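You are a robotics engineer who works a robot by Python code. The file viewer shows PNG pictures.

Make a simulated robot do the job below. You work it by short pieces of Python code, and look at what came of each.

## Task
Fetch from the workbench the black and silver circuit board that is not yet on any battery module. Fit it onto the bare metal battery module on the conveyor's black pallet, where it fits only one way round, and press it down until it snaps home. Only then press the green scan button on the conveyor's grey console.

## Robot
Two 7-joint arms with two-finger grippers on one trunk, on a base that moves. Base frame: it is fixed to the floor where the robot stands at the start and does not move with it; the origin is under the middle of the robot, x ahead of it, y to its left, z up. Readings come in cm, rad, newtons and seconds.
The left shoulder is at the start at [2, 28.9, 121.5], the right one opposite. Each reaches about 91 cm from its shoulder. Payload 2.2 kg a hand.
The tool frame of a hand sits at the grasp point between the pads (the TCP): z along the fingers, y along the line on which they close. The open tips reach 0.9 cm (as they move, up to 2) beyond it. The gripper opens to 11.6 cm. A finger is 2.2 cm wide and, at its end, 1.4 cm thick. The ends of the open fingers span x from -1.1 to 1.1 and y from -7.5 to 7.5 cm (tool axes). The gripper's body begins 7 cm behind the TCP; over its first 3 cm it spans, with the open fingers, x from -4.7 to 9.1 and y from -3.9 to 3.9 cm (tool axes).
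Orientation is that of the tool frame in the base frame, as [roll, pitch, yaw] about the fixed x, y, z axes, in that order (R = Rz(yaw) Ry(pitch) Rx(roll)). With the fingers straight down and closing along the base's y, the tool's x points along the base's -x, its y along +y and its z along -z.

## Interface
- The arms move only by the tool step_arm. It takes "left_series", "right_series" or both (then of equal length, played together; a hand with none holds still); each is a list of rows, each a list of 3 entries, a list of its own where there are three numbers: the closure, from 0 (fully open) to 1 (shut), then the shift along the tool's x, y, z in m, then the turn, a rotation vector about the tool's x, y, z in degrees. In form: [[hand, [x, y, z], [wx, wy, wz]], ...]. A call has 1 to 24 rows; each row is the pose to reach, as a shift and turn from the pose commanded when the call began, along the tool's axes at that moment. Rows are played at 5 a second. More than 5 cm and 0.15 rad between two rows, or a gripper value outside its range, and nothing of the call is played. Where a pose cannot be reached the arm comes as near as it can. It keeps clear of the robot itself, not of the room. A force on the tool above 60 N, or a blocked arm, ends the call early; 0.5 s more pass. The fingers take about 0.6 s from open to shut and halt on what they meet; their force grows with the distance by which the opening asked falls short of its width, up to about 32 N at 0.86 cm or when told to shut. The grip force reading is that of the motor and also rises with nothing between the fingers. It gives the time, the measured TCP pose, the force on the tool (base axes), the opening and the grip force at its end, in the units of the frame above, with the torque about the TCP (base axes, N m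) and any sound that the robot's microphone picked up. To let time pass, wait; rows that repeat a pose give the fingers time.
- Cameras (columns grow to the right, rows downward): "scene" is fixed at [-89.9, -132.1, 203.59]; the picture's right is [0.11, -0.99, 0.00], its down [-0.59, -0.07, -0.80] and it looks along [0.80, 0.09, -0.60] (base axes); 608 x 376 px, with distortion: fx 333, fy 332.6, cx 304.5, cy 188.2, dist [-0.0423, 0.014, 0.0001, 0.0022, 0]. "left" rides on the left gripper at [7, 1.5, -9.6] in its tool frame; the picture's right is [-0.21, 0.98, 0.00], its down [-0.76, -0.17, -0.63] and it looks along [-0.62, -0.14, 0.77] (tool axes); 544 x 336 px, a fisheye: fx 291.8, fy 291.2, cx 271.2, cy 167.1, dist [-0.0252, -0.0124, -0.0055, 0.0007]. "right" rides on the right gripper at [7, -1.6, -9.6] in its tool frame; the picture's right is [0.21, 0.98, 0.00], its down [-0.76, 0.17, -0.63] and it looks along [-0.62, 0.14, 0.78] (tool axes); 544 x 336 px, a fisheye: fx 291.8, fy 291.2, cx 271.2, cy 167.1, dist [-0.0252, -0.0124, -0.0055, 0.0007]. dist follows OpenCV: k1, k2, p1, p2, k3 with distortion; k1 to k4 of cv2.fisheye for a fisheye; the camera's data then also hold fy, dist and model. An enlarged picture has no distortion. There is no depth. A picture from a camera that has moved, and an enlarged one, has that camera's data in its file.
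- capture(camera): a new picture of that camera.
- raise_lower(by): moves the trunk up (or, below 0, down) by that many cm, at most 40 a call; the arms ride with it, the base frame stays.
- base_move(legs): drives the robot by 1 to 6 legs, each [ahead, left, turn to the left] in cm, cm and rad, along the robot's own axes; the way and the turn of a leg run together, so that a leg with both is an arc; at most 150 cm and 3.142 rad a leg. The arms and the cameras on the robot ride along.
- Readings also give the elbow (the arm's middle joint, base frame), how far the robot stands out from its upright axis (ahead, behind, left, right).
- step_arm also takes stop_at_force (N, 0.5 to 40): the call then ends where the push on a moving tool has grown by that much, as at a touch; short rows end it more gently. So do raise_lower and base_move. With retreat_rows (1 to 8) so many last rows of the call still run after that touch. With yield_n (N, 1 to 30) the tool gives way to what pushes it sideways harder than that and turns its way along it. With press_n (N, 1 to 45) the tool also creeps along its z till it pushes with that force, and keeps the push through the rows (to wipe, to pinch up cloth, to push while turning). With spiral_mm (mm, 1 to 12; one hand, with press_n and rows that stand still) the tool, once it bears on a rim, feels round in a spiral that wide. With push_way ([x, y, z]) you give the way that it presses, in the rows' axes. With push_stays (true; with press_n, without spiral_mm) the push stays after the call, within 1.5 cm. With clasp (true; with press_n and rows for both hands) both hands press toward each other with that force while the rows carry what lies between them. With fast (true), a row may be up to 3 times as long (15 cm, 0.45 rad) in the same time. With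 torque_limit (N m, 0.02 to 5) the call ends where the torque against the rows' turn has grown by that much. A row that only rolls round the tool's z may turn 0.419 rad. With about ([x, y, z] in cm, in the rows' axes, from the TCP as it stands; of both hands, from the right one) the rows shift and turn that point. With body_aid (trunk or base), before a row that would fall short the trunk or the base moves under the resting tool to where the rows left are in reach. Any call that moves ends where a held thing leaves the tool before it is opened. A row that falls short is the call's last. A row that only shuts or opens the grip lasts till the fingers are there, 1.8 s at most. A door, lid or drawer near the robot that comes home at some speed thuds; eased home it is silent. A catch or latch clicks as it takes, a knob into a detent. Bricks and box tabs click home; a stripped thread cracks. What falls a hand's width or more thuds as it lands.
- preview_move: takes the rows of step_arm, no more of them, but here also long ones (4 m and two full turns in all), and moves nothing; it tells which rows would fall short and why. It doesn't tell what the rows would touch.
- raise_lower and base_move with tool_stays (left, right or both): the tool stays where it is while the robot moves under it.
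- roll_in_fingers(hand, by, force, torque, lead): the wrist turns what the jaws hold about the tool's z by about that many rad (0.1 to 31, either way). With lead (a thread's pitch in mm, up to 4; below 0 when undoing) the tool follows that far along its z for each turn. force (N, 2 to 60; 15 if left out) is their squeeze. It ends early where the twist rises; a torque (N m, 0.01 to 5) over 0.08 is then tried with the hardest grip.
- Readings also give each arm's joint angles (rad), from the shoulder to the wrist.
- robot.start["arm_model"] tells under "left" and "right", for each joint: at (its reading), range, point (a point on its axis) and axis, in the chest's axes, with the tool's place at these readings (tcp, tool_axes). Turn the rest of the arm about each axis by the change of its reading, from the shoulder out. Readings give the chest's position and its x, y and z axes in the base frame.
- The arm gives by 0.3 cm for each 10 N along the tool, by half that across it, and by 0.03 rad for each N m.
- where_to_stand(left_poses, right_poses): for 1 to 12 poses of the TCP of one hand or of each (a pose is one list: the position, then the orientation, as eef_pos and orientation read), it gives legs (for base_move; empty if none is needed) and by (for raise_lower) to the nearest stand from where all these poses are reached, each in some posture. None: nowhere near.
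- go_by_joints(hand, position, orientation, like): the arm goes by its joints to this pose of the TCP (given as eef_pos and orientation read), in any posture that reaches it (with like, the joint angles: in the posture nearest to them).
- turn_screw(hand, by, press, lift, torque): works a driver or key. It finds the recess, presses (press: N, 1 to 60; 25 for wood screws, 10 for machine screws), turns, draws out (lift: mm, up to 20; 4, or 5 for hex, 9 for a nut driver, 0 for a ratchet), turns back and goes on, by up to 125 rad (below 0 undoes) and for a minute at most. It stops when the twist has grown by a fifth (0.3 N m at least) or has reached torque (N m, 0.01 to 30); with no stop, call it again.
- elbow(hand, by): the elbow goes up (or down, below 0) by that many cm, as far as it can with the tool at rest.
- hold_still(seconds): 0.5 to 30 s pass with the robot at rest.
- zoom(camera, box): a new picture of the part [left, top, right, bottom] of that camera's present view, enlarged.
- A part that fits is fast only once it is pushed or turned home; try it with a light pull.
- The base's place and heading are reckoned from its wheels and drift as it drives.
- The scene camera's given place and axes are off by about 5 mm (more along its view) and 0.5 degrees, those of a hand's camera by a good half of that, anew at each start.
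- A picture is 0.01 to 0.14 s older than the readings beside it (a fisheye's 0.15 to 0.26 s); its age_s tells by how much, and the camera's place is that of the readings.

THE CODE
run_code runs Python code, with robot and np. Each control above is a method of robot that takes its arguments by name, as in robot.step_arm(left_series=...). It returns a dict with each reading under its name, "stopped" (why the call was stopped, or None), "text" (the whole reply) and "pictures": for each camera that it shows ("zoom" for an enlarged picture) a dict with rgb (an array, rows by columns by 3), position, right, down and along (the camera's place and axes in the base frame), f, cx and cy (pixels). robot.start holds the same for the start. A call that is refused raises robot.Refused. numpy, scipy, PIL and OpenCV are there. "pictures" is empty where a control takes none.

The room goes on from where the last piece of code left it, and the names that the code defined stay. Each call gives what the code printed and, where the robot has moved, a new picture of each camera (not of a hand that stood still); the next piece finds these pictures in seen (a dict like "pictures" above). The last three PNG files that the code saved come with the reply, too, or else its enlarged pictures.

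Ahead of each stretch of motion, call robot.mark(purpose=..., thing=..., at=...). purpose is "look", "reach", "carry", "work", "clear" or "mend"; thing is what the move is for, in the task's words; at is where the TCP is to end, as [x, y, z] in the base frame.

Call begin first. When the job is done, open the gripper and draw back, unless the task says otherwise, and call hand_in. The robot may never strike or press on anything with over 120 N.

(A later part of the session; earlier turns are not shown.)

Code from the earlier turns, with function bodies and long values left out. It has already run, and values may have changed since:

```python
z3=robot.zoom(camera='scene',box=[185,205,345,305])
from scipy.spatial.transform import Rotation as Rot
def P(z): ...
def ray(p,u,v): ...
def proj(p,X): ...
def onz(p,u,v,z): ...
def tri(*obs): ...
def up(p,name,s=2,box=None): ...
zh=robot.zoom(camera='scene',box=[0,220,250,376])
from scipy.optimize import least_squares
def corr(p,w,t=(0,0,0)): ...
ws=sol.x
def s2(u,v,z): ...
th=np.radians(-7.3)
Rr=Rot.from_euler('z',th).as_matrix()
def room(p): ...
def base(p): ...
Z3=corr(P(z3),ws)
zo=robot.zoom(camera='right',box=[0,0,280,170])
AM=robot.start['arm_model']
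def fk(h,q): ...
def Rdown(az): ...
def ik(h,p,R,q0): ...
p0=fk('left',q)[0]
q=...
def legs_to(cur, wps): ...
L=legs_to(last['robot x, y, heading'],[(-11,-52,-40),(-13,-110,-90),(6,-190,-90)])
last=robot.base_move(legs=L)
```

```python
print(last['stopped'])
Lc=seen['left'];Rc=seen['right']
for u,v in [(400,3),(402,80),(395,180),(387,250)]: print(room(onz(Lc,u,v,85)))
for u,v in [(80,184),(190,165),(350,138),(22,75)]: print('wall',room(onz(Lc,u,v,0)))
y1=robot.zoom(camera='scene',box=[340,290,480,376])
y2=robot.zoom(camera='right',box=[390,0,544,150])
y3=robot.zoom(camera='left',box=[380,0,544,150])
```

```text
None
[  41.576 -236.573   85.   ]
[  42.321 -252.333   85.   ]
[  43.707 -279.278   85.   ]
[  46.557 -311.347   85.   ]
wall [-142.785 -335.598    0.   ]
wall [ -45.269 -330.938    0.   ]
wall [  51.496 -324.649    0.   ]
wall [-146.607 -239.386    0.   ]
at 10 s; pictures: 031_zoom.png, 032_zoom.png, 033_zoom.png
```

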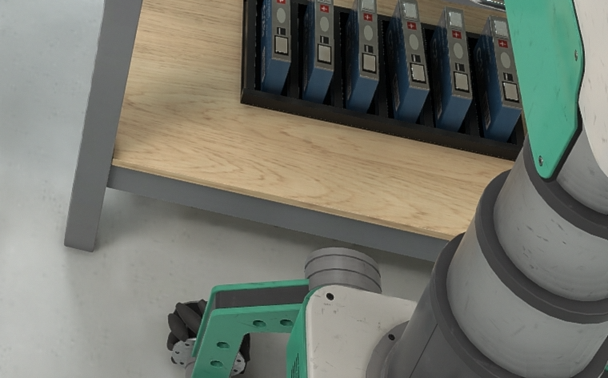

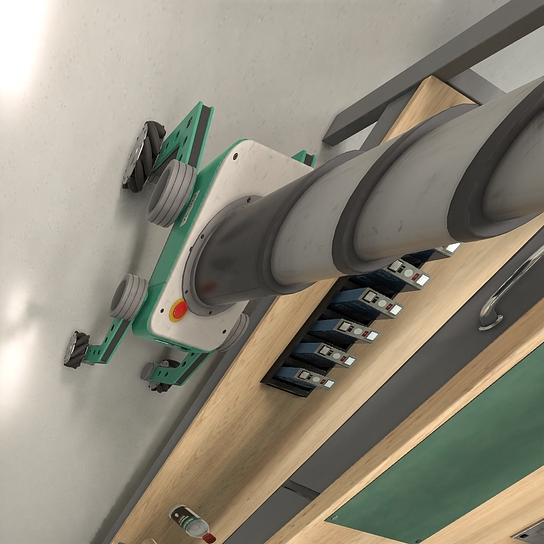

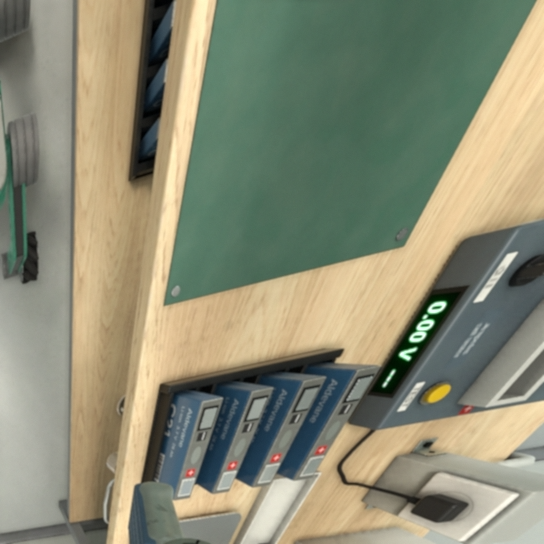

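```python
A=np.array([s2(1422,732,85),s2(1370,621,85)]);B=np.array([onz(P(y3),169,306,85),onz(P(y3),407,247,85)])
print(A,B,np.linalg.norm(A[0]-A[1]),np.linalg.norm(B[0]-B[1]))
print(tri((P(y3),176,291),(P(y2),334,518)))
da=np.arctan2(*(B[1]-B[0])[1::-1])-np.arctan2(*(A[1]-A[0])[1::-1]);print(np.degrees(da),np.degrees(np.arctan2(*(B[1]-B[0])[1::-1])))
Rd=Rot.from_euler('z',np.radians(3.7)).as_matrix()
def now(p): return Rd@(np.array(p)-A.mean(0))+B.mean(0)
print('board',now([63.5,-221,92]),'shelf',now(base([84,-211,131])),'ref',now([29.6,-171.4,96]))
y4=robot.zoom(camera='left',box=[440,0,544,110])
y5=robot.zoom(camera='right',box=[460,90,544,200])
```

```text
[[   7.706 -235.28    85.   ]
 [  34.109 -238.76    85.   ]] [[  16.219 -232.942   85.   ]
 [  44.422 -235.108   85.   ]] 26.631482191761247 28.285850063953127
(array([  15.917, -231.829,   86.668]), array([0.284, 0.284]))
3.115543707413006 -4.392788445814775
board [  71.791 -215.29    92.   ] shelf [  64.747 -214.707  131.   ] ref [  34.761 -167.981   96.   ]
at 10 s; pictures: 034_zoom.png, 035_zoom.png
```

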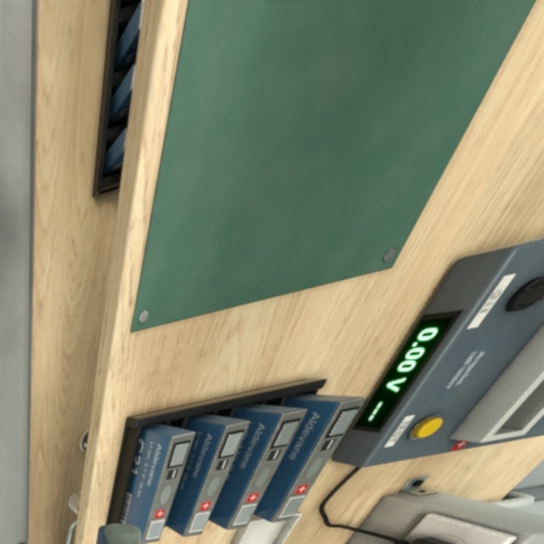

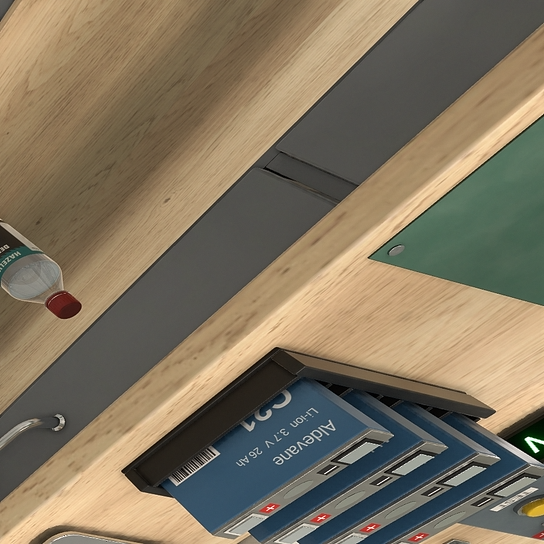

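```python
from scipy.spatial.transform import Slerp
def pose(h): return np.array(last[h+'_eef_pos'],float),Rot.from_euler('xyz',last[h+'_orientation']).as_matrix()
grip={'left':0.0,'right':0.0}
def rows(h,tgt,R=None,g=None,via=(),vmax=4.4,n=None):
    p0,R0=pose(h);R=R0 if R is None else R;g0=grip[h];g=g0 if g is None else g
    C=np.array([p0,*via,tgt],float)
    def bez(s):
        c=C.copy()
        while len(c)>1:c=c[:-1]*(1-s)+c[1:]*s
        return c[0]
    ss=np.linspace(0,1,200);pts=np.array([bez(s) for s in ss]);al=np.r_[0,np.cumsum(np.linalg.norm(np.diff(pts,axis=0),axis=1))]
    w=Rot.from_matrix(R0.T@R).as_rotvec()
    if n is None: n=int(max(2,np.ceil(1.3*al[-1]/vmax),np.ceil(1.3*np.linalg.norm(w)/0.135)))
    out=[]
    for i in range(1,n+1):
        t=i/n;e=0.45*t+0.55*(3*t*t-2*t**3)
        p=bez(np.interp(e*al[-1],al,ss)) if al[-1]>1e-6 else p0
        out.append([float(g0+(g-g0)*t),(R0.T@(p-p0)/100).tolist(),np.degrees(w*e).tolist()])
    return out
def short(r,h='left'):
    print({k:r[k] for k in r if k.startswith(h) or k in('stopped','time_s','chest position')})
def go(h,tgt,R=None,g=None,via=(),vmax=4.4,n=None,**kw):
    global last
    rs=rows(h,tgt,R,g,via,vmax,n)
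    last=robot.step_arm(**{h+'_series':rs},**kw);grip[h]=rs[-1][0]
    print(last['text'])
az=np.radians(-93.8)
T=[46,-211,106]
rs=rows('left',T,Rdown(az),0.15,via=[(20,-232,116)]);print(len(rs))
print(robot.preview_move(left_series=rs)['text'])
q=np.array(last['left_joint angles']);Cx=np.array(last['chest axes']);cp=np.array(last['chest position'])
p0,R0=pose('left')
for r_ in rs:
    q,e=ik('left',Cx@(p0+R0@np.array(r_[1])*100-cp),Cx@Rdown(az),q)
print(q,cp+fk('left',q)[2][3]@Cx)
```

```text
20
every row is in reach
[ 2.123  2.131  1.431  2.399 -1.518 -2.007  0.287] [  53.566 -181.41   112.412]
at 10 s; pictures: scene
```

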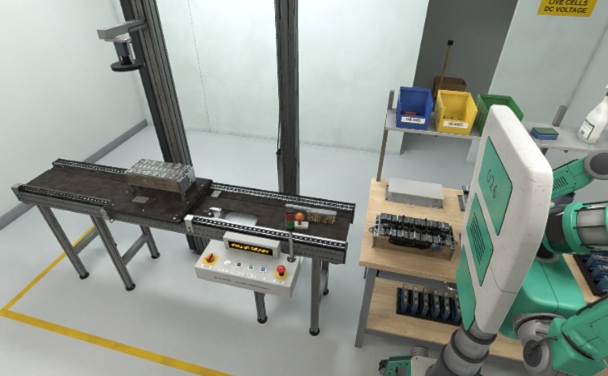

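```python
T=[50,-215,106]
robot.mark(purpose='reach',thing='circuit board on the workbench',at=T)
go('left',T,Rdown(az),0.15,via=[(28,-240,118)])
```

```text
time_s: 14.1
left_eef_pos: [34.62, -228.33, 113.07]
left_orientation: [-3.139, 0.002, 1.504]
left_wrist_force: [0.2, 0.0, 0.4]
left_ft_torque: [0.01, 0.03, -0.05]
left_grip_width: 10.18
left_grip_force: 0.1
left_joint angles: [2.978, 1.241, 0.363, 2.14, -1.197, -1.545, 0.639]
left_elbow: [54.43, -200.44, 133.67]
right_eef_pos: [-63.0, -223.18, 127.23]
right_orientation: [3.14, -0.001, 1.518]
right_wrist_force: [-0.3, 0.1, -0.1]
right_ft_torque: [-0.02, 0.01, 0.0]
right_grip_width: 11.43
right_grip_force: 0.1
right_joint angles: [2.927, -0.016, -0.74, 1.768, 0.168, -1.229, -0.784]
right_elbow: [-39.41, -200.69, 156.5]
left joints allow a turn about the tool's z of: [3.665, -2.269]
the left forearm leant on something, up to 58 N
trunk travel left (down, up): [-35.7, 13.3]
robot x, y, heading: [-8.28, -190.32, -1.62]
stands out: [41.4, 29.8, 71.2, 60.5]
chest position: [-8.17, -190.41, 121.3]
chest axes: [[-0.0526, -0.9986, -0.0025], [0.9986, -0.0526, -0.0007], [0.0006, -0.0026, 1.0]]
stops so far: 1
stopped in row 16 (left hand): the arm was blocked; the commanded pose is now the measured one
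at 14 s; pictures: scene, right, left
```

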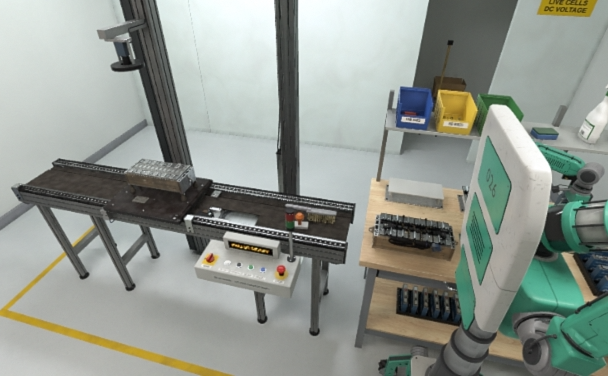

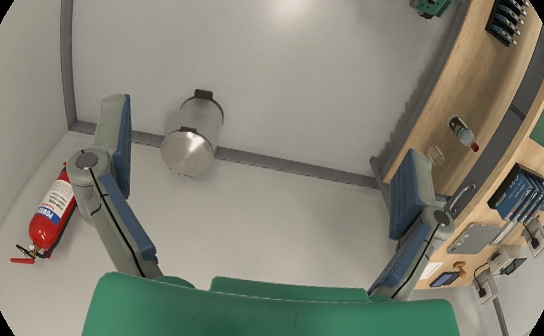

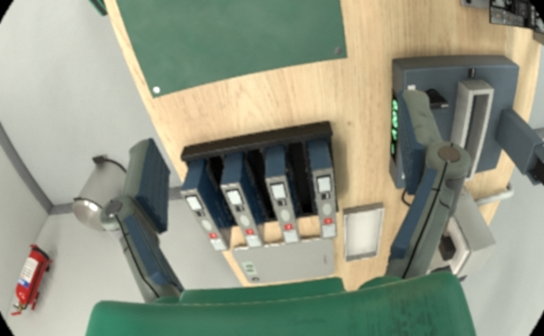

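```python
y6=robot.zoom(camera='scene',box=[365,75,485,200])
y7=robot.zoom(camera='left',box=[440,0,544,70])
y8=robot.zoom(camera='scene',box=[470,80,608,200])
```

```text
at 14 s; pictures: 040_zoom.png, 041_zoom.png, 042_zoom.png
```

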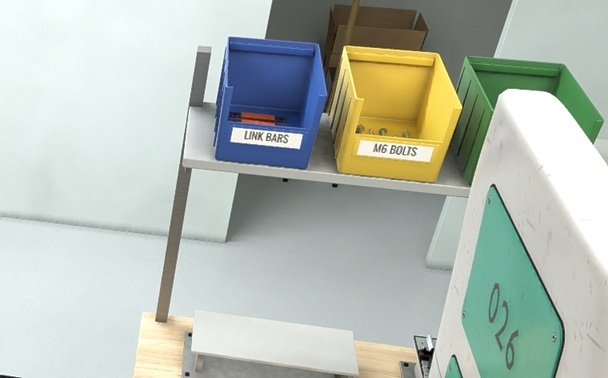

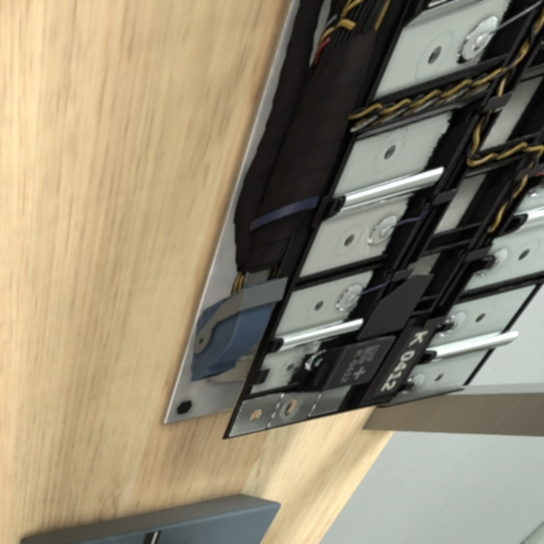

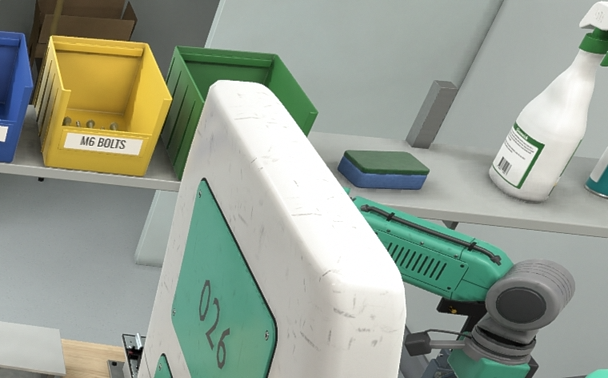

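```python
for z in (91,92,93,94):
    c_=onz(P(y7),224,438,z);w_=onz(P(y7),349,124,z);f_=onz(P(y7),466,386,z);print(z,c_,w_,f_,np.linalg.norm(c_-w_),np.linalg.norm(c_-f_))
print('post',onz(P(y7),365,429,86.5), room(s2(1308,492,86.5)),room(s2(947,450,86.5)))
for z in (131,132,133): print(z,room(s2(963,318,z)),room(s2(973,275,z)))
def sim(tg,shift=(0,0,0),n=12):
    q=np.array(last['left_joint angles']);Cx=np.array(last['chest axes']);cp=np.array(last['chest position'])+shift
    p0=pose('left')[0]+shift
    for T in tg:
        for s in np.linspace(0,1,n)[1:]:
            p=p0+(np.array(T)-p0)*s
            q,e=ik('left',Cx@(p-cp),Cx@Rdown(az),q)
            print(p,q,cp+fk('left',q)[2][3]@Cx)
        p0=np.array(T)
sim([(50,-214,102),(70,-214,98)],shift=np.array([-7,0,0]),n=6)
```

```text
91 [  63.411 -230.636   91.   ] [  64.388 -216.841   91.   ] [  79.411 -232.051   91.   ] 13.829322897902996 16.062385079830275
92 [  62.567 -230.337   92.   ] [  63.513 -216.98    92.   ] [  78.059 -231.708   92.   ] 13.39099253663825 15.553276202498095
93 [  61.722 -230.039   93.   ] [  62.638 -217.118   93.   ] [  76.708 -231.364   93.   ] 12.952662175373474 15.044167325165926
94 [  60.878 -229.74    94.   ] [  61.762 -217.257   94.   ] [  75.356 -231.021   94.   ] 12.514331814108727 14.535058447833734
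post [  79.235 -234.796   86.5  ] [ 104.464 -231.215   86.5  ] [ 102.223 -148.03    86.5  ]
131 [  83.091 -146.463  131.   ] [ 105.379 -147.755  131.   ]
132 [  80.949 -146.408  132.   ] [ 102.93  -147.682  132.   ]
133 [  78.808 -146.352  133.   ] [ 100.481 -147.609  133.   ]
[  32.096 -225.464  110.856] [ 2.967  1.568  0.496  2.174 -1.384 -1.834  0.615] [  50.029 -198.44   122.308]
[  36.572 -222.598  108.642] [ 2.727  1.792  0.815  2.188 -1.516 -2.007  0.484] [  49.797 -195.071  115.05 ]
[  41.048 -219.732  106.428] [ 2.427  1.912  1.1    2.173 -1.593 -2.007  0.308] [  49.268 -190.213  113.054]
[  45.524 -216.866  104.214] [ 2.325  2.032  1.2    2.129 -1.68  -2.007  0.12 ] [  48.135 -186.221  111.087]
[  50. -214.  102.] [ 2.28   2.131  1.248  2.057 -1.767 -1.995 -0.07 ] [  46.798 -183.135  109.492]
[  54.  -214.   101.2] [ 2.267  2.12   1.253  1.93  -1.809 -1.96  -0.194] [  46.982 -183.273  109.894]
[  58.  -214.   100.4] [ 2.258  2.096  1.251  1.792 -1.843 -1.919 -0.311] [  47.343 -183.804  110.496]
[  62.  -214.    99.6] [ 2.254  2.06   1.242  1.642 -1.867 -1.871 -0.425] [  47.843 -184.736  111.287]
[  66.  -214.    98.8] [ 2.254  2.01   1.222  1.475 -1.881 -1.817 -0.537] [  48.446 -186.104  112.288]
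[  70. -214.   98.] [ 2.262  1.944  1.185  1.285 -1.88  -1.754 -0.654] [  49.107 -188.004  113.569]
at 14 s; pictures: none, as the robot has not moved
```

```python
robot.mark(purpose='mend',thing='left elbow clear of the workbench shelf',at=[26.6,-228,113])
last=robot.base_move(legs=[[0,-8,0]]);print(last['robot x, y, heading'],last['left_elbow'],last['stopped'])
y9=robot.zoom(camera='left',box=[440,0,544,70])
if last['stopped'] is None and last['robot x, y, heading'][0]<-15:
    T=[48,-214.5,103]
    robot.mark(purpose='reach',thing='circuit board on the workbench',at=T)
    go('left',T,Rdown(az),0.2,vmax=3.5)
```

```text
[-16.66, -189.78, -1.621] [45.97, -199.96, 133.93] None
time_s: 18.9
left_eef_pos: [47.88, -214.56, 102.99]
left_orientation: [-3.141, 0.002, 1.502]
left_wrist_force: [-0.4, 0.1, -0.3]
left_ft_torque: [-0.02, 0.01, 0.02]
left_grip_width: 9.2
left_grip_force: 0.0
left_joint angles: [1.97, 2.068, 1.421, 2.066, -1.644, -1.834, -0.012]
left_elbow: [46.42, -181.52, 115.2]
right_eef_pos: [-71.23, -222.85, 127.23]
right_orientation: [3.14, -0.001, 1.518]
right_wrist_force: [0.2, -0.1, 0.9]
right_ft_torque: [-0.01, 0.01, -0.02]
right_grip_width: 11.43
right_grip_force: 0.1
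right_joint angles: [2.92, -0.009, -0.74, 1.763, 0.166, -1.227, -0.784]
right_elbow: [-47.42, -200.3, 156.7]
left joints allow a turn about the tool's z of: [2.967, -2.967]
trunk travel left (down, up): [-35.7, 13.3]
robot x, y, heading: [-16.69, -189.78, -1.621]
stands out: [41.4, 29.7, 71.8, 60.6]
chest position: [-16.2, -189.89, 121.36]
chest axes: [[-0.0527, -0.9986, -0.0015], [0.9986, -0.0527, -0.0018], [0.0017, -0.0016, 1.0]]
stops so far: 1
at 19 s; pictures: scene, right, left, 044_zoom.png
```

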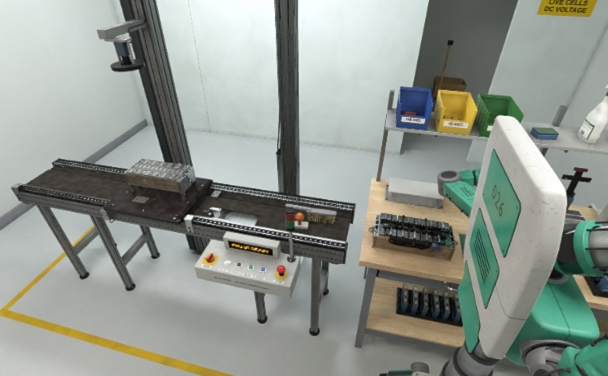

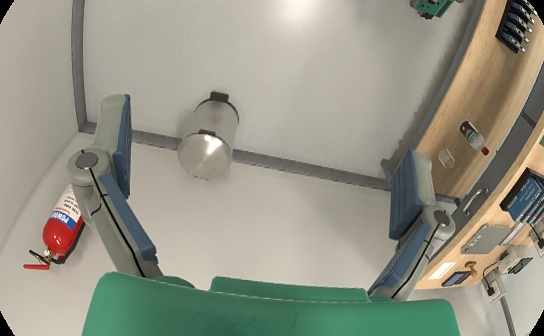

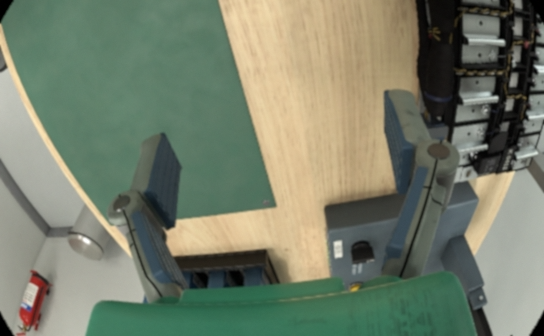

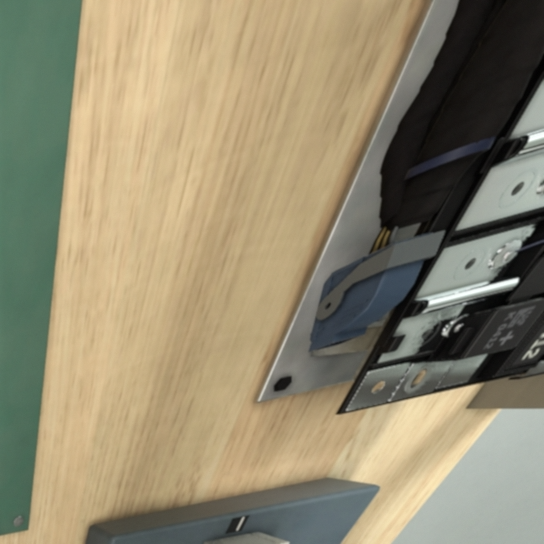

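```python
x1=robot.zoom(camera='left',box=[440,0,544,110])
x2=robot.zoom(camera='left',box=[440,85,544,190])
up(P(x1),'a.png',2);up(P(x2),'b.png',2)
```

```text
at 19 s; pictures: a.png, b.png
```

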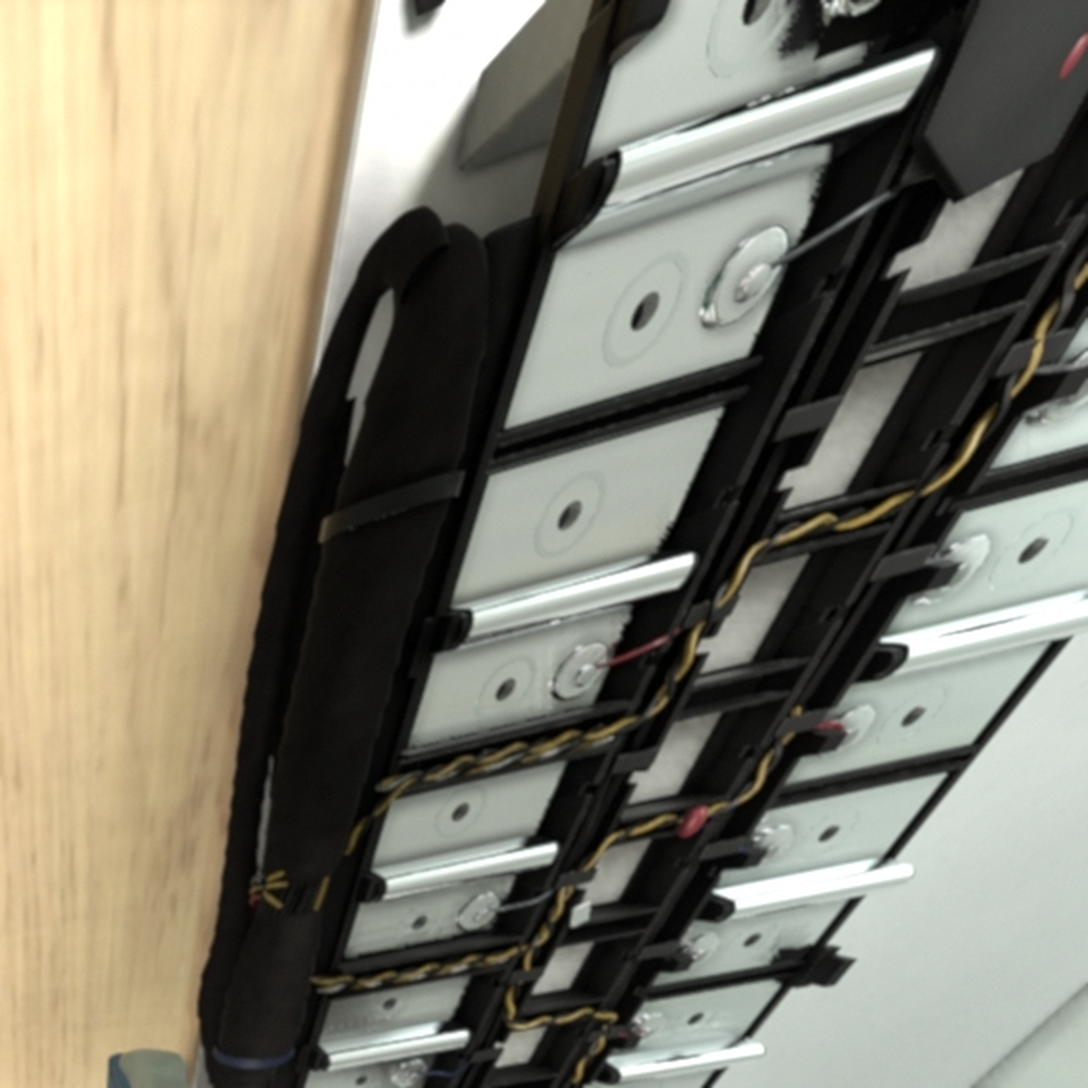

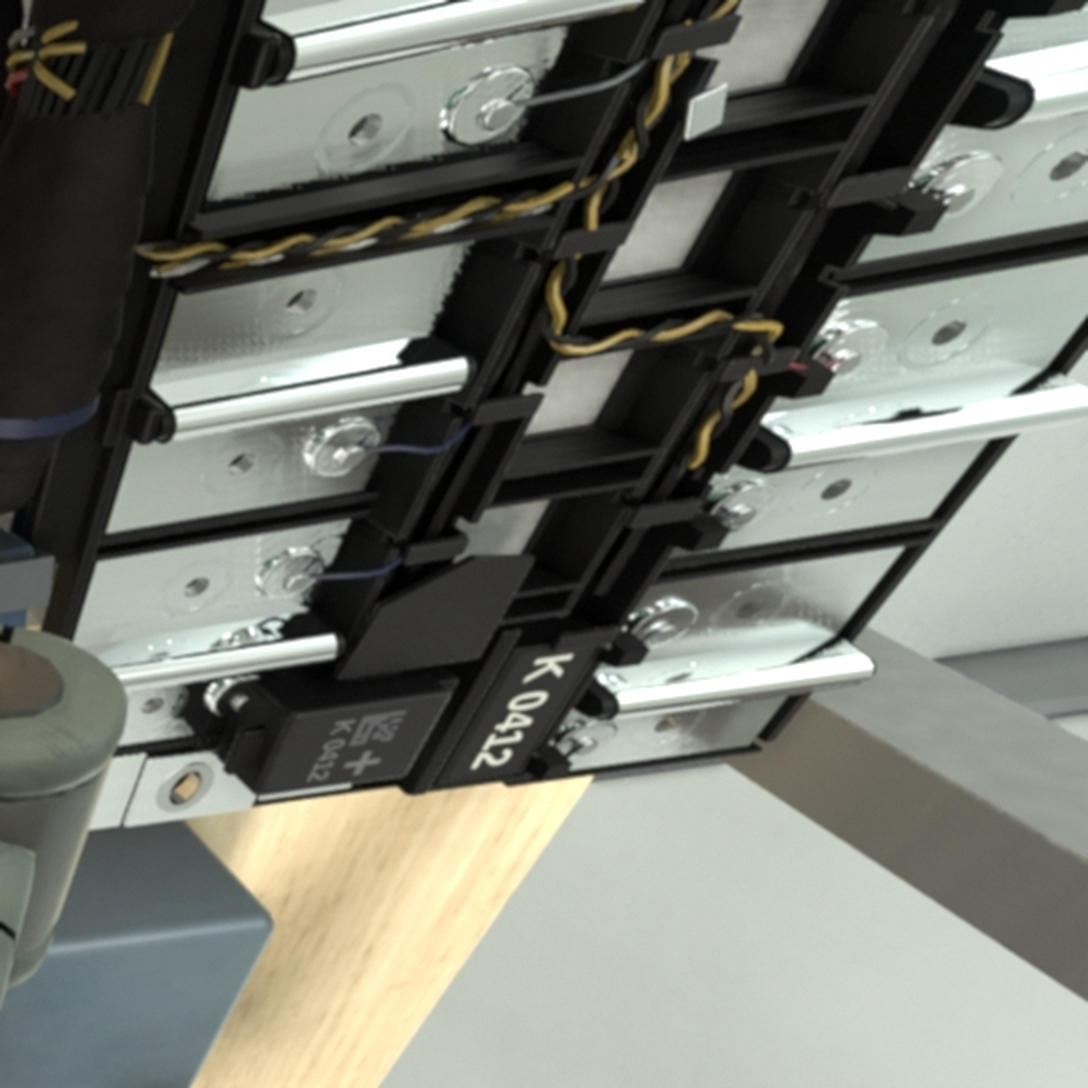

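```python
def h2(u,v): return ((u+.5)/2-.5,(v+.5)/2-.5)
N1={3:(646,311),4:(570,515),5:(506,689),6:(460,812),7:(419,922),8:(390,1003)}
F1={5:(1033,549),6:(913,715),7:(829,832),8:(752,940),9:(697,1018)}
for z in (91.5,92):
    n_=np.array([onz(P(x1),*h2(*N1[k]),z) for k in N1]);f_=np.array([onz(P(x1),*h2(*F1[k]),z) for k in F1])
    print(z,np.linalg.norm(n_[0]-n_[-1])/5,np.linalg.norm(f_[0]-f_[-1])/4,(n_[3]+n_[4]+f_[1]+f_[2])/4,np.degrees(np.arctan2(*(n_[-1]-n_[0])[1::-1])),np.linalg.norm(n_[3]-f_[1]))
T=[71.2,-214.8,97.5]
print(robot.preview_move(left_series=rows('left',T,Rdown(az),0.38,via=[(52,-214.6,97)]))['text'])
sim([(55,-214.6,98.5),T,(71.2,-214.8,93.8)],n=3)
```

```text
91.5 2.8905908368654236 2.9325326319053016 [  72.205 -215.914   91.5  ] -94.61981391792308 11.36418534314865
92 2.8216687854380145 2.862610537677711 [  71.675 -215.715   92.   ] -94.61981391792312 11.093222411743103
every row is in reach
[  51.44  -214.58   100.745] [ 1.957  2.06   1.37   1.961 -1.688 -1.771 -0.107] [  46.998 -181.726  115.193]
[  55.  -214.6   98.5] [ 1.95   2.05   1.322  1.84  -1.717 -1.704 -0.211] [  47.11  -182.03   115.263]
[  63.1 -214.7   98. ] [ 1.953  1.97   1.313  1.532 -1.725 -1.661 -0.44 ] [  47.988 -184.629  116.207]
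[  71.2 -214.8   97.5] [ 1.962  1.828  1.263  1.136 -1.694 -1.594 -0.692] [  48.993 -189.385  117.875]
[  71.2  -214.8    95.65] [ 1.96   1.827  1.207  1.129 -1.668 -1.541 -0.693] [  48.982 -189.426  117.728]
[  71.2 -214.8   93.8] [ 1.959  1.823  1.147  1.118 -1.64  -1.486 -0.695] [  48.985 -189.573  117.611]
at 19 s; pictures: scene
```

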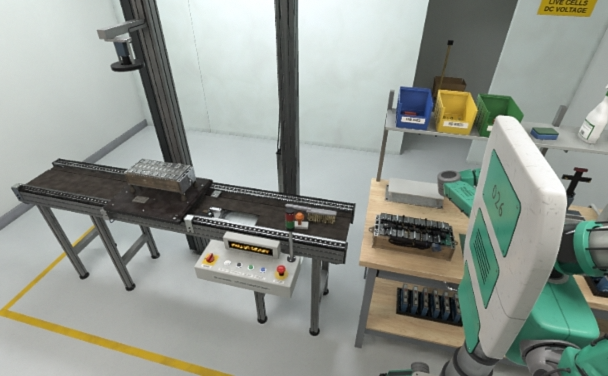

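```python
az=np.radians(-94.6);T=[70.7,-215.3,98.5]
robot.mark(purpose='reach',thing='circuit board on the workbench',at=T)
go('left',T,Rdown(az),0.38,via=[(52,-214.6,98)],vmax=3.6)
x3=robot.zoom(camera='left',box=[170,0,380,150])
x4=robot.zoom(camera='left',box=[170,110,400,270])
up(P(x3),'a.png',2);up(P(x4),'b.png',2)
```

```text
time_s: 21.5
left_eef_pos: [70.66, -214.95, 98.74]
left_orientation: [-3.137, -0.002, 1.492]
left_wrist_force: [-1.0, 0.6, -0.5]
left_ft_torque: [-0.02, 0.01, 0.0]
left_grip_width: 7.04
left_grip_force: 0.0
left_joint angles: [1.852, 1.833, 1.368, 1.162, -1.663, -1.607, -0.689]
left_elbow: [48.69, -189.04, 118.98]
right_eef_pos: [-71.23, -222.85, 127.24]
right_orientation: [3.14, -0.001, 1.518]
right_wrist_force: [0.0, -0.8, -0.3]
right_ft_torque: [-0.02, -0.03, 0.01]
right_grip_width: 11.43
right_grip_force: 0.1
right_joint angles: [2.92, -0.007, -0.742, 1.761, 0.166, -1.227, -0.785]
right_elbow: [-47.83, -200.67, 156.54]
left joints allow a turn about the tool's z of: [2.269, -3.665]
trunk travel left (down, up): [-35.7, 13.3]
robot x, y, heading: [-16.7, -189.78, -1.621]
stands out: [41.4, 29.6, 93.7, 60.6]
chest position: [-16.19, -189.94, 121.35]
chest axes: [[-0.0528, -0.9986, -0.0018], [0.9986, -0.0528, -0.0027], [0.0026, -0.0019, 1.0]]
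stops so far: 1
at 21 s; pictures: scene, left, a.png, b.png
```

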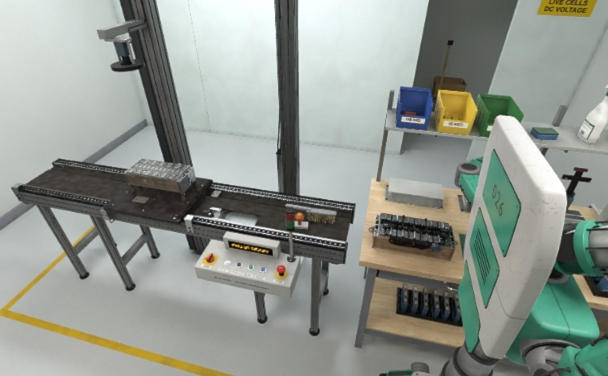

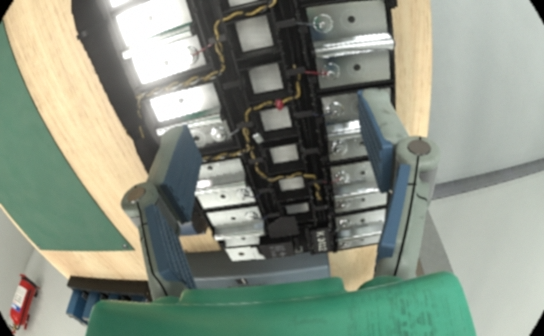

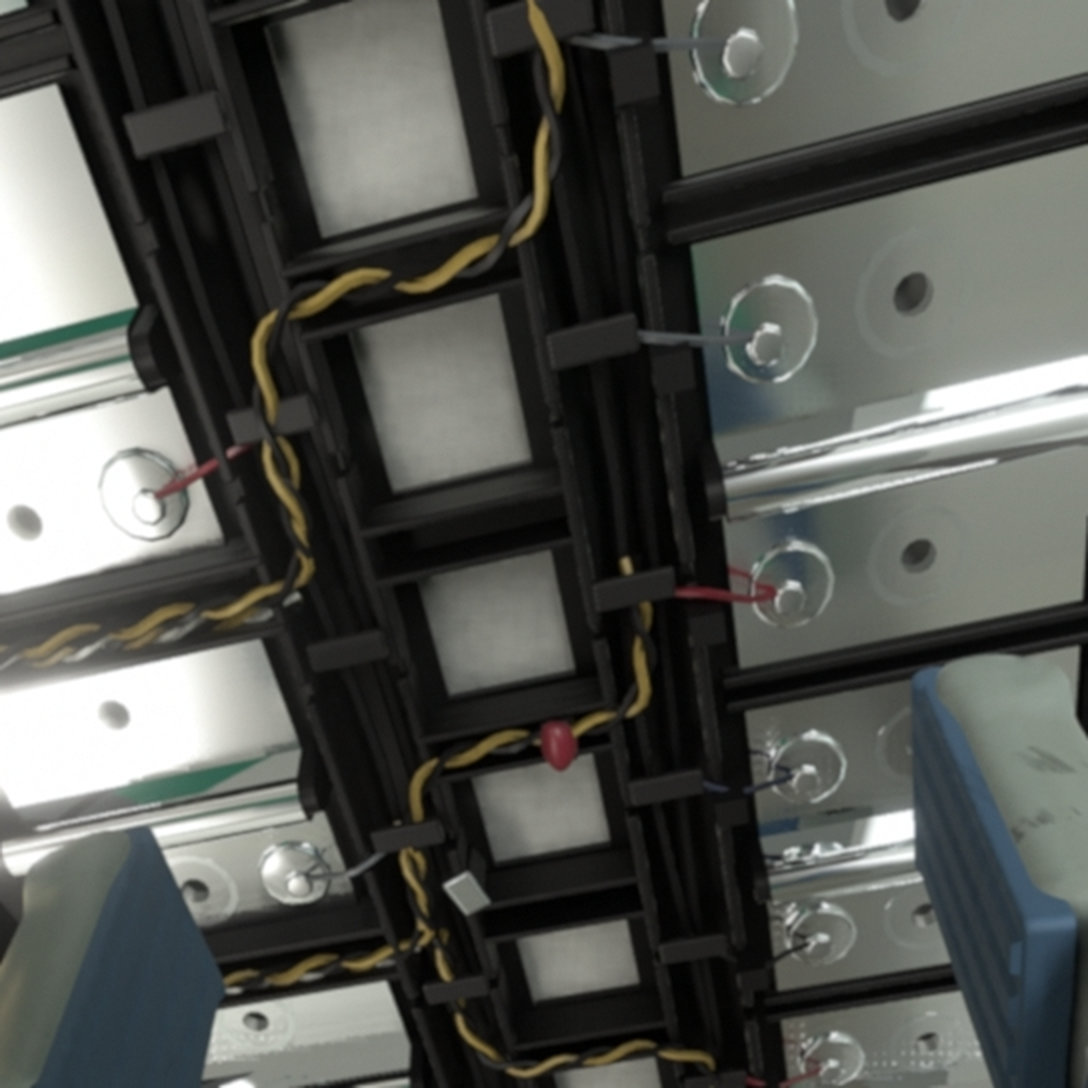

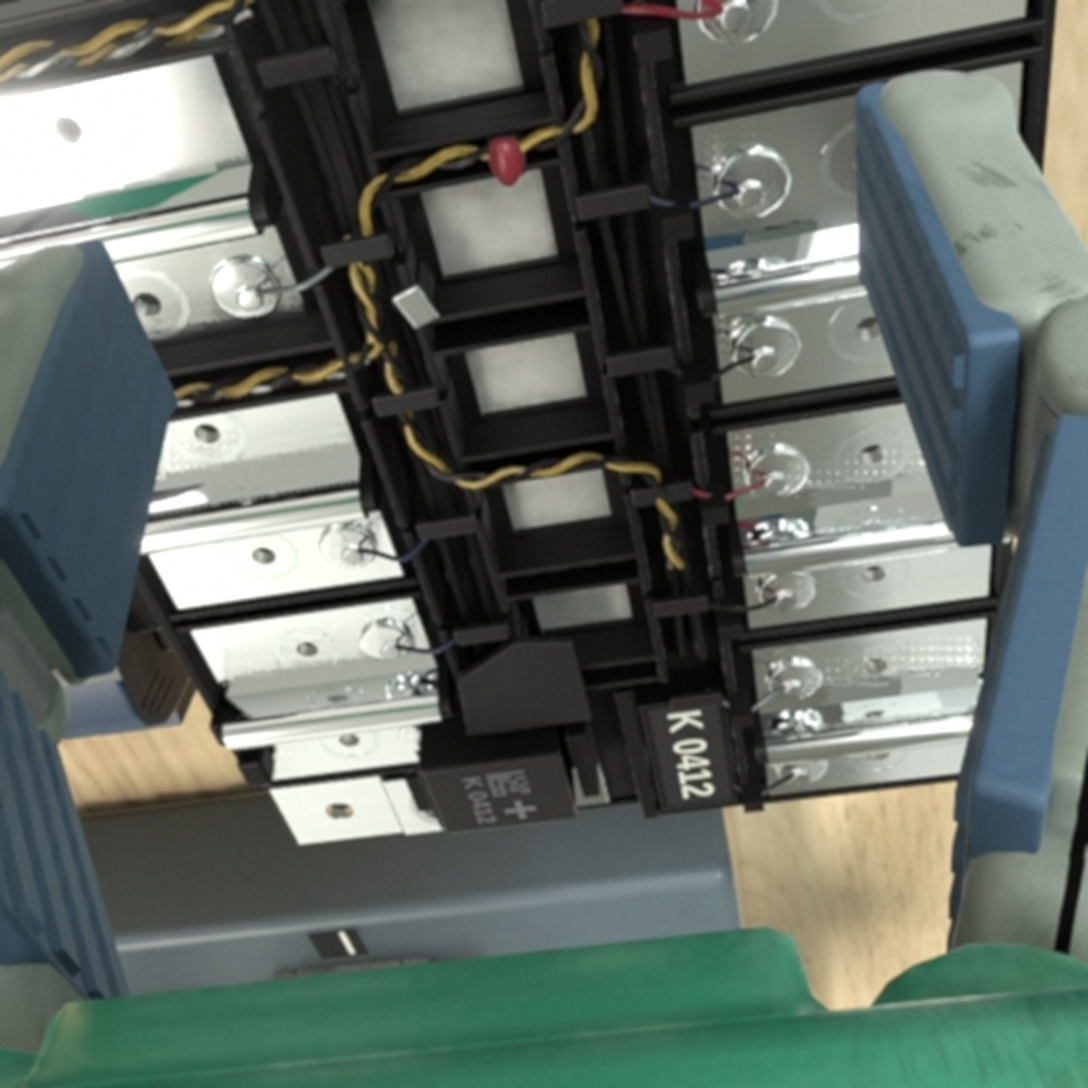

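```python
def T2(*o): return tri(*[(P(p),*h2(u,v)) for p,u,v in o])
obs={'n5':[(x1,506,689),(x3,24,522)],'n6':[(x1,460,812),(x3,114,715)],'n7':[(x2,366,129),(x4,148,304)],'n8':[(x2,301,301),(x4,207,433)],'n9':[(x2,241,463),(x4,264,555)],'n10':[(x2,197,586),(x4,307,648)],'n11':[(x2,153,705),(x4,350,740)],
'f5':[(x1,1033,549),(x3,912,293)],'f6':[(x1,913,715),(x3,918,553)],'f8':[(x1,752,940),(x4,868,328)],'f9':[(x2,950,332),(x4,873,452)],'f10':[(x2,835,489),(x4,875,573)],'f11':[(x2,757,603),(x4,877,664)],'f12':[(x2,672,722),(x4,878,757)],
'bead':[(x1,694,821),(x3,559,745)],'cn6':[(x1,632,761),(x3,347,652)],'cn7':[(x2,697,38),(x3,407,838)],'cn4':[(x1,805,419),(x3,174,124)],'cf7':[(x1,722,851),(x3,667,786)],'cf5':[(x1,902,564),(x3,594,340)],'hump':[(x1,555,850),(x3,300,822)],'hump8':[(x2,465,370),(x4,360,507)],'plus':[(x2,362,765),(x4,518,808)],'tag':[(x2,706,112),(x4,415,305)]}
pp,RR=pose('left');Rb=Rot.from_euler('z',az+np.pi/2).as_matrix()
BP={}
for k,o in obs.items():
    X,e=T2(*o);BP[k]=X;print(k,X,(X-pp)@Rb,e[0].round(2))
print(P(x3)['position'],seen['left']['position'],(P(x3)['position']-pp)@RR)
zp_=np.mean([BP[k][2] for k in BP if k[0] in 'nf'])
for u,v in [(225,545),(265,642),(692,246),(738,665),(347,900),(765,850)]: print((onz(P(x3),*h2(u,v),zp_)-pp)@Rb)
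im=(255*(P(x3)['rgb']/255.)**0.5).astype('uint8');up({'rgb':im},'a.png',2)
im=(255*(P(x2)['rgb']/255.)**0.5).astype('uint8');up({'rgb':im},'b.png',2)
```

```text
n5 [  65.656 -210.894   93.037] [-5.313  3.642 -5.703] 0.03
n6 [  65.454 -213.456   93.006] [-5.309  1.071 -5.734] 0.04
n7 [  65.247 -216.31    92.999] [-5.287 -1.79  -5.741] 0.05
n8 [  65.031 -218.857   92.976] [-5.297 -4.345 -5.764] 0.05
n9 [  64.809 -221.721   92.951] [-5.289 -7.219 -5.789] 0.06
n10 [  64.615 -224.258   92.955] [-5.28  -9.763 -5.785] 0.08
n11 [  64.398 -227.145   92.94 ] [ -5.264 -12.658  -5.8  ] 0.07
f5 [  76.022 -211.52    93.141] [ 5.07   3.849 -5.599] 0.04
f6 [  75.828 -214.357   93.089] [ 5.103  1.006 -5.651] 0.05
f8 [  75.402 -219.774   93.073] [ 5.114 -4.428 -5.667] 0.07
f9 [  75.261 -222.334   93.019] [ 5.178 -6.991 -5.721] 0.08
f10 [  75.037 -225.212   92.992] [ 5.186 -9.878 -5.748] 0.08
f11 [  74.833 -227.601   93.068] [  5.174 -12.276  -5.672] 0.06
f12 [  74.584 -230.495   93.096] [  5.158 -15.18   -5.644] 0.05
bead [  71.066 -215.241   93.718] [ 0.428 -0.258 -5.022] 0.05
cn6 [  68.898 -213.31    93.597] [-1.888  1.493 -5.143] 0.02
cn7 [  68.705 -216.003   93.666] [-1.864 -1.206 -5.074] 0.05
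cn4 [  69.307 -207.899   93.654] [-1.914  6.92  -5.086] 0.01
cf7 [  72.261 -216.283   93.675] [ 1.703 -1.2   -5.065] 0.09
cf5 [  72.681 -210.871   93.714] [ 1.687  4.228 -5.026] 0.04
hump [  67.546 -215.019   93.992] [-3.098 -0.318 -4.748] 0.1
hump8 [  67.178 -220.33    93.842] [-3.04  -5.642 -4.898] 0.04
plus [  67.556 -228.447   94.347] [ -2.011 -13.702  -4.393] 0.12
tag [  69.207 -217.064   93.701] [-1.279 -2.224 -5.039] 0.08
[  72.84 -207.99  108.27] [  72.84 -207.99  108.27] [ 7.129  1.582 -9.523]
[-3.064  2.902 -5.716]
[-3.005  1.646 -5.716]
[ 2.847  4.789 -5.716]
[ 2.83   0.074 -5.716]
[-3.166 -2.34  -5.716]
[ 2.912 -2.77  -5.716]
at 21 s; pictures: a.png, b.png
```

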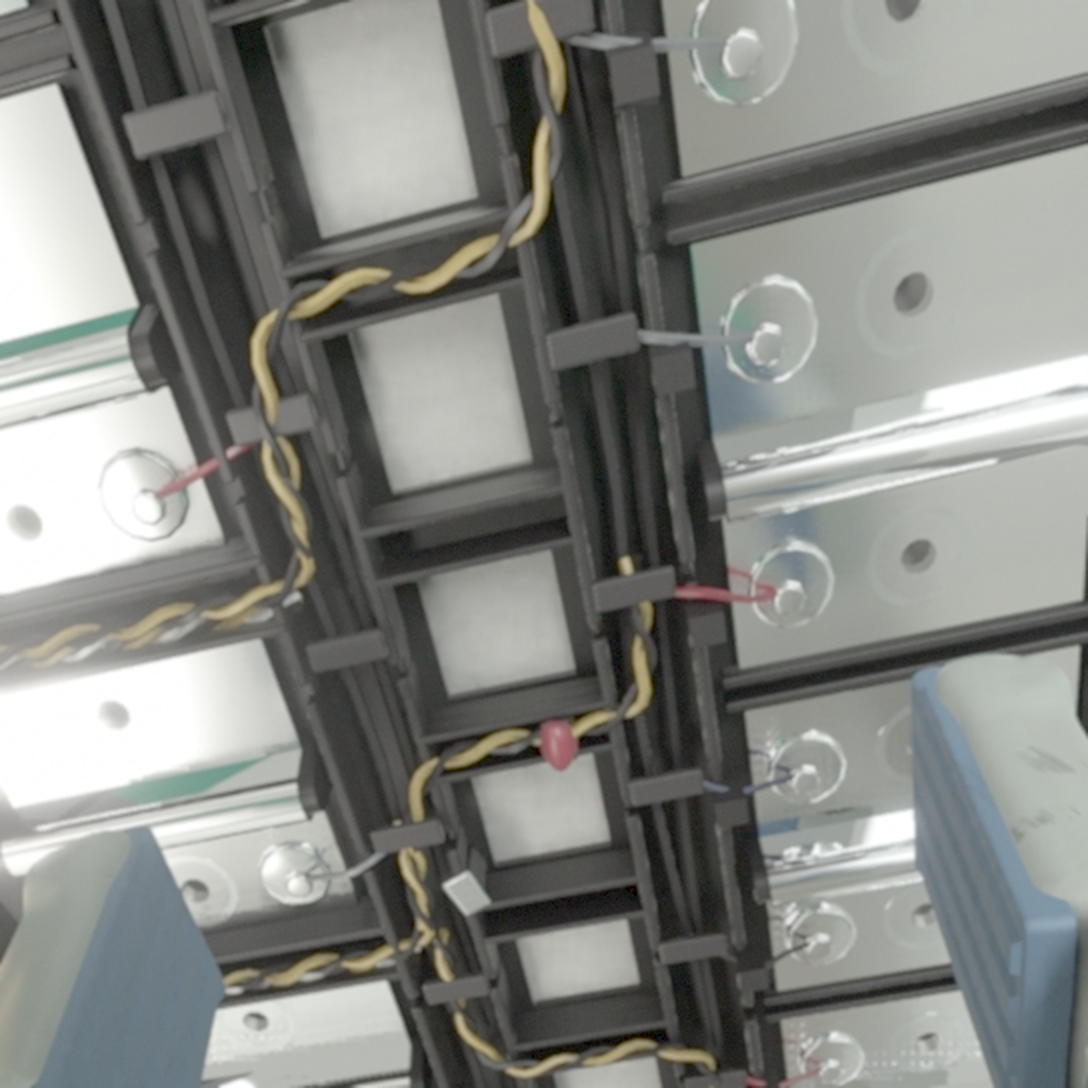

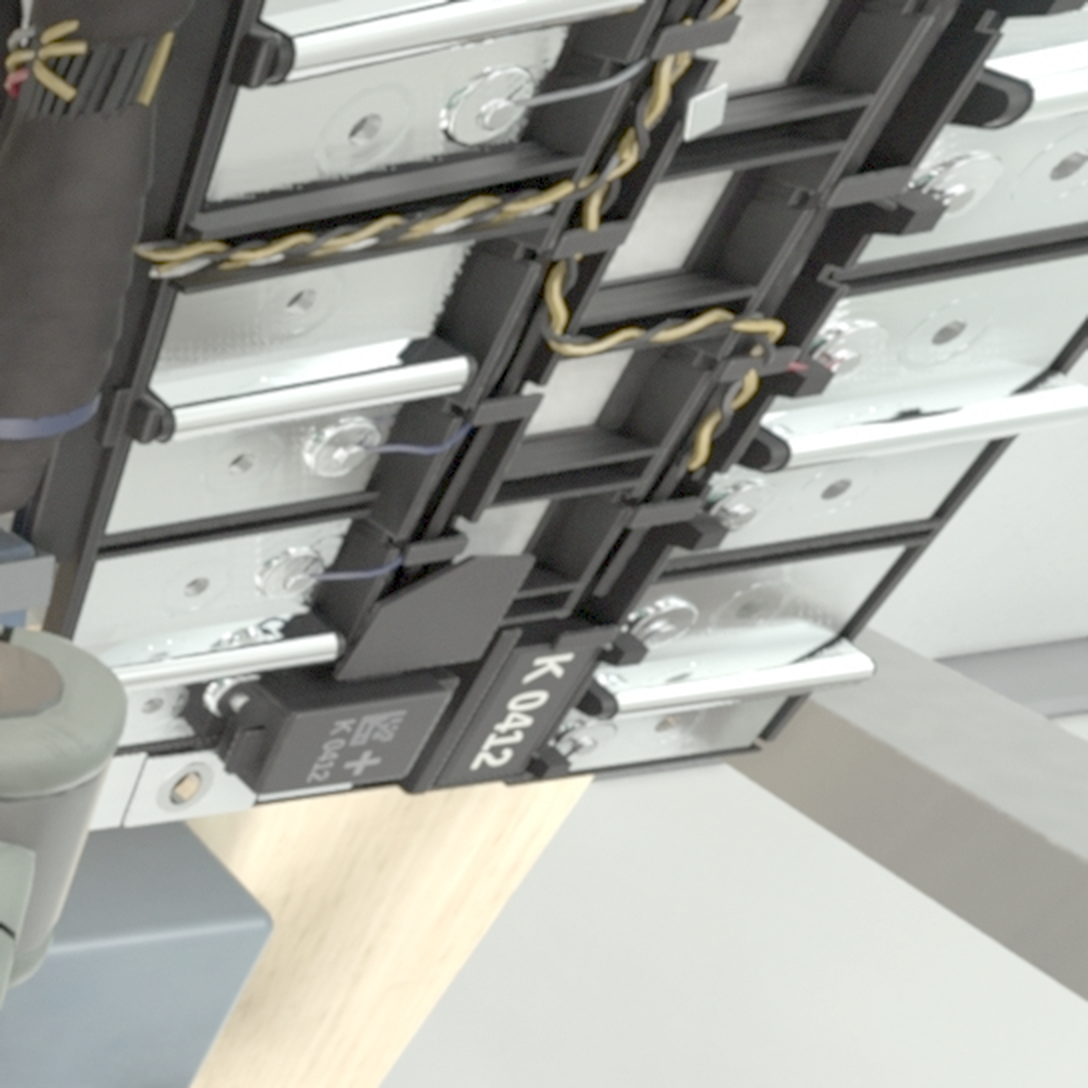

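```python
def onplane(p,u,v,p0,n):
    o,d=ray(p,u,v);return o+d*((p0-o)@n)/(d@n)
for s,u,v in [(1,914,676),(1,917,865),(-1,148,828),(-1,223,995),(1,1035,925)]:
    print(s,(onplane(P(x3),*h2(u,v),pp+RR[:,1]*s*3.52,RR[:,1])-pp)@RR)
print('walls')
for u,v in [(100,130),(222,470),(290,660),(628,150),(690,560),(735,880)]: print((onz(P(x3),*h2(u,v),93.62)-pp)@Rb)
x5=robot.zoom(camera='left',box=[150,90,260,180])
x6=robot.zoom(camera='left',box=[305,15,415,165])
for p,nm in((x5,'a.png'),(x6,'b.png')):
    im=(255*(P(p)['rgb']/255.)**0.7).astype('uint8');up({'rgb':im},nm,2)
```

```text
1 [ 2.832  3.52  -1.033]
1 [ 1.171  3.52  -0.996]
-1 [ 1.584 -3.52   1.442]
-1 [-0.551 -3.52   1.356]
1 [ 2.587  3.52  -3.801]
walls
[-2.638  7.042 -5.12 ]
[-2.615  3.856 -5.12 ]
[-2.602  1.576 -5.12 ]
[ 2.297  5.805 -5.12 ]
[ 2.371  1.754 -5.12 ]
[ 2.408 -2.784 -5.12 ]
at 21 s; pictures: a.png, b.png
```

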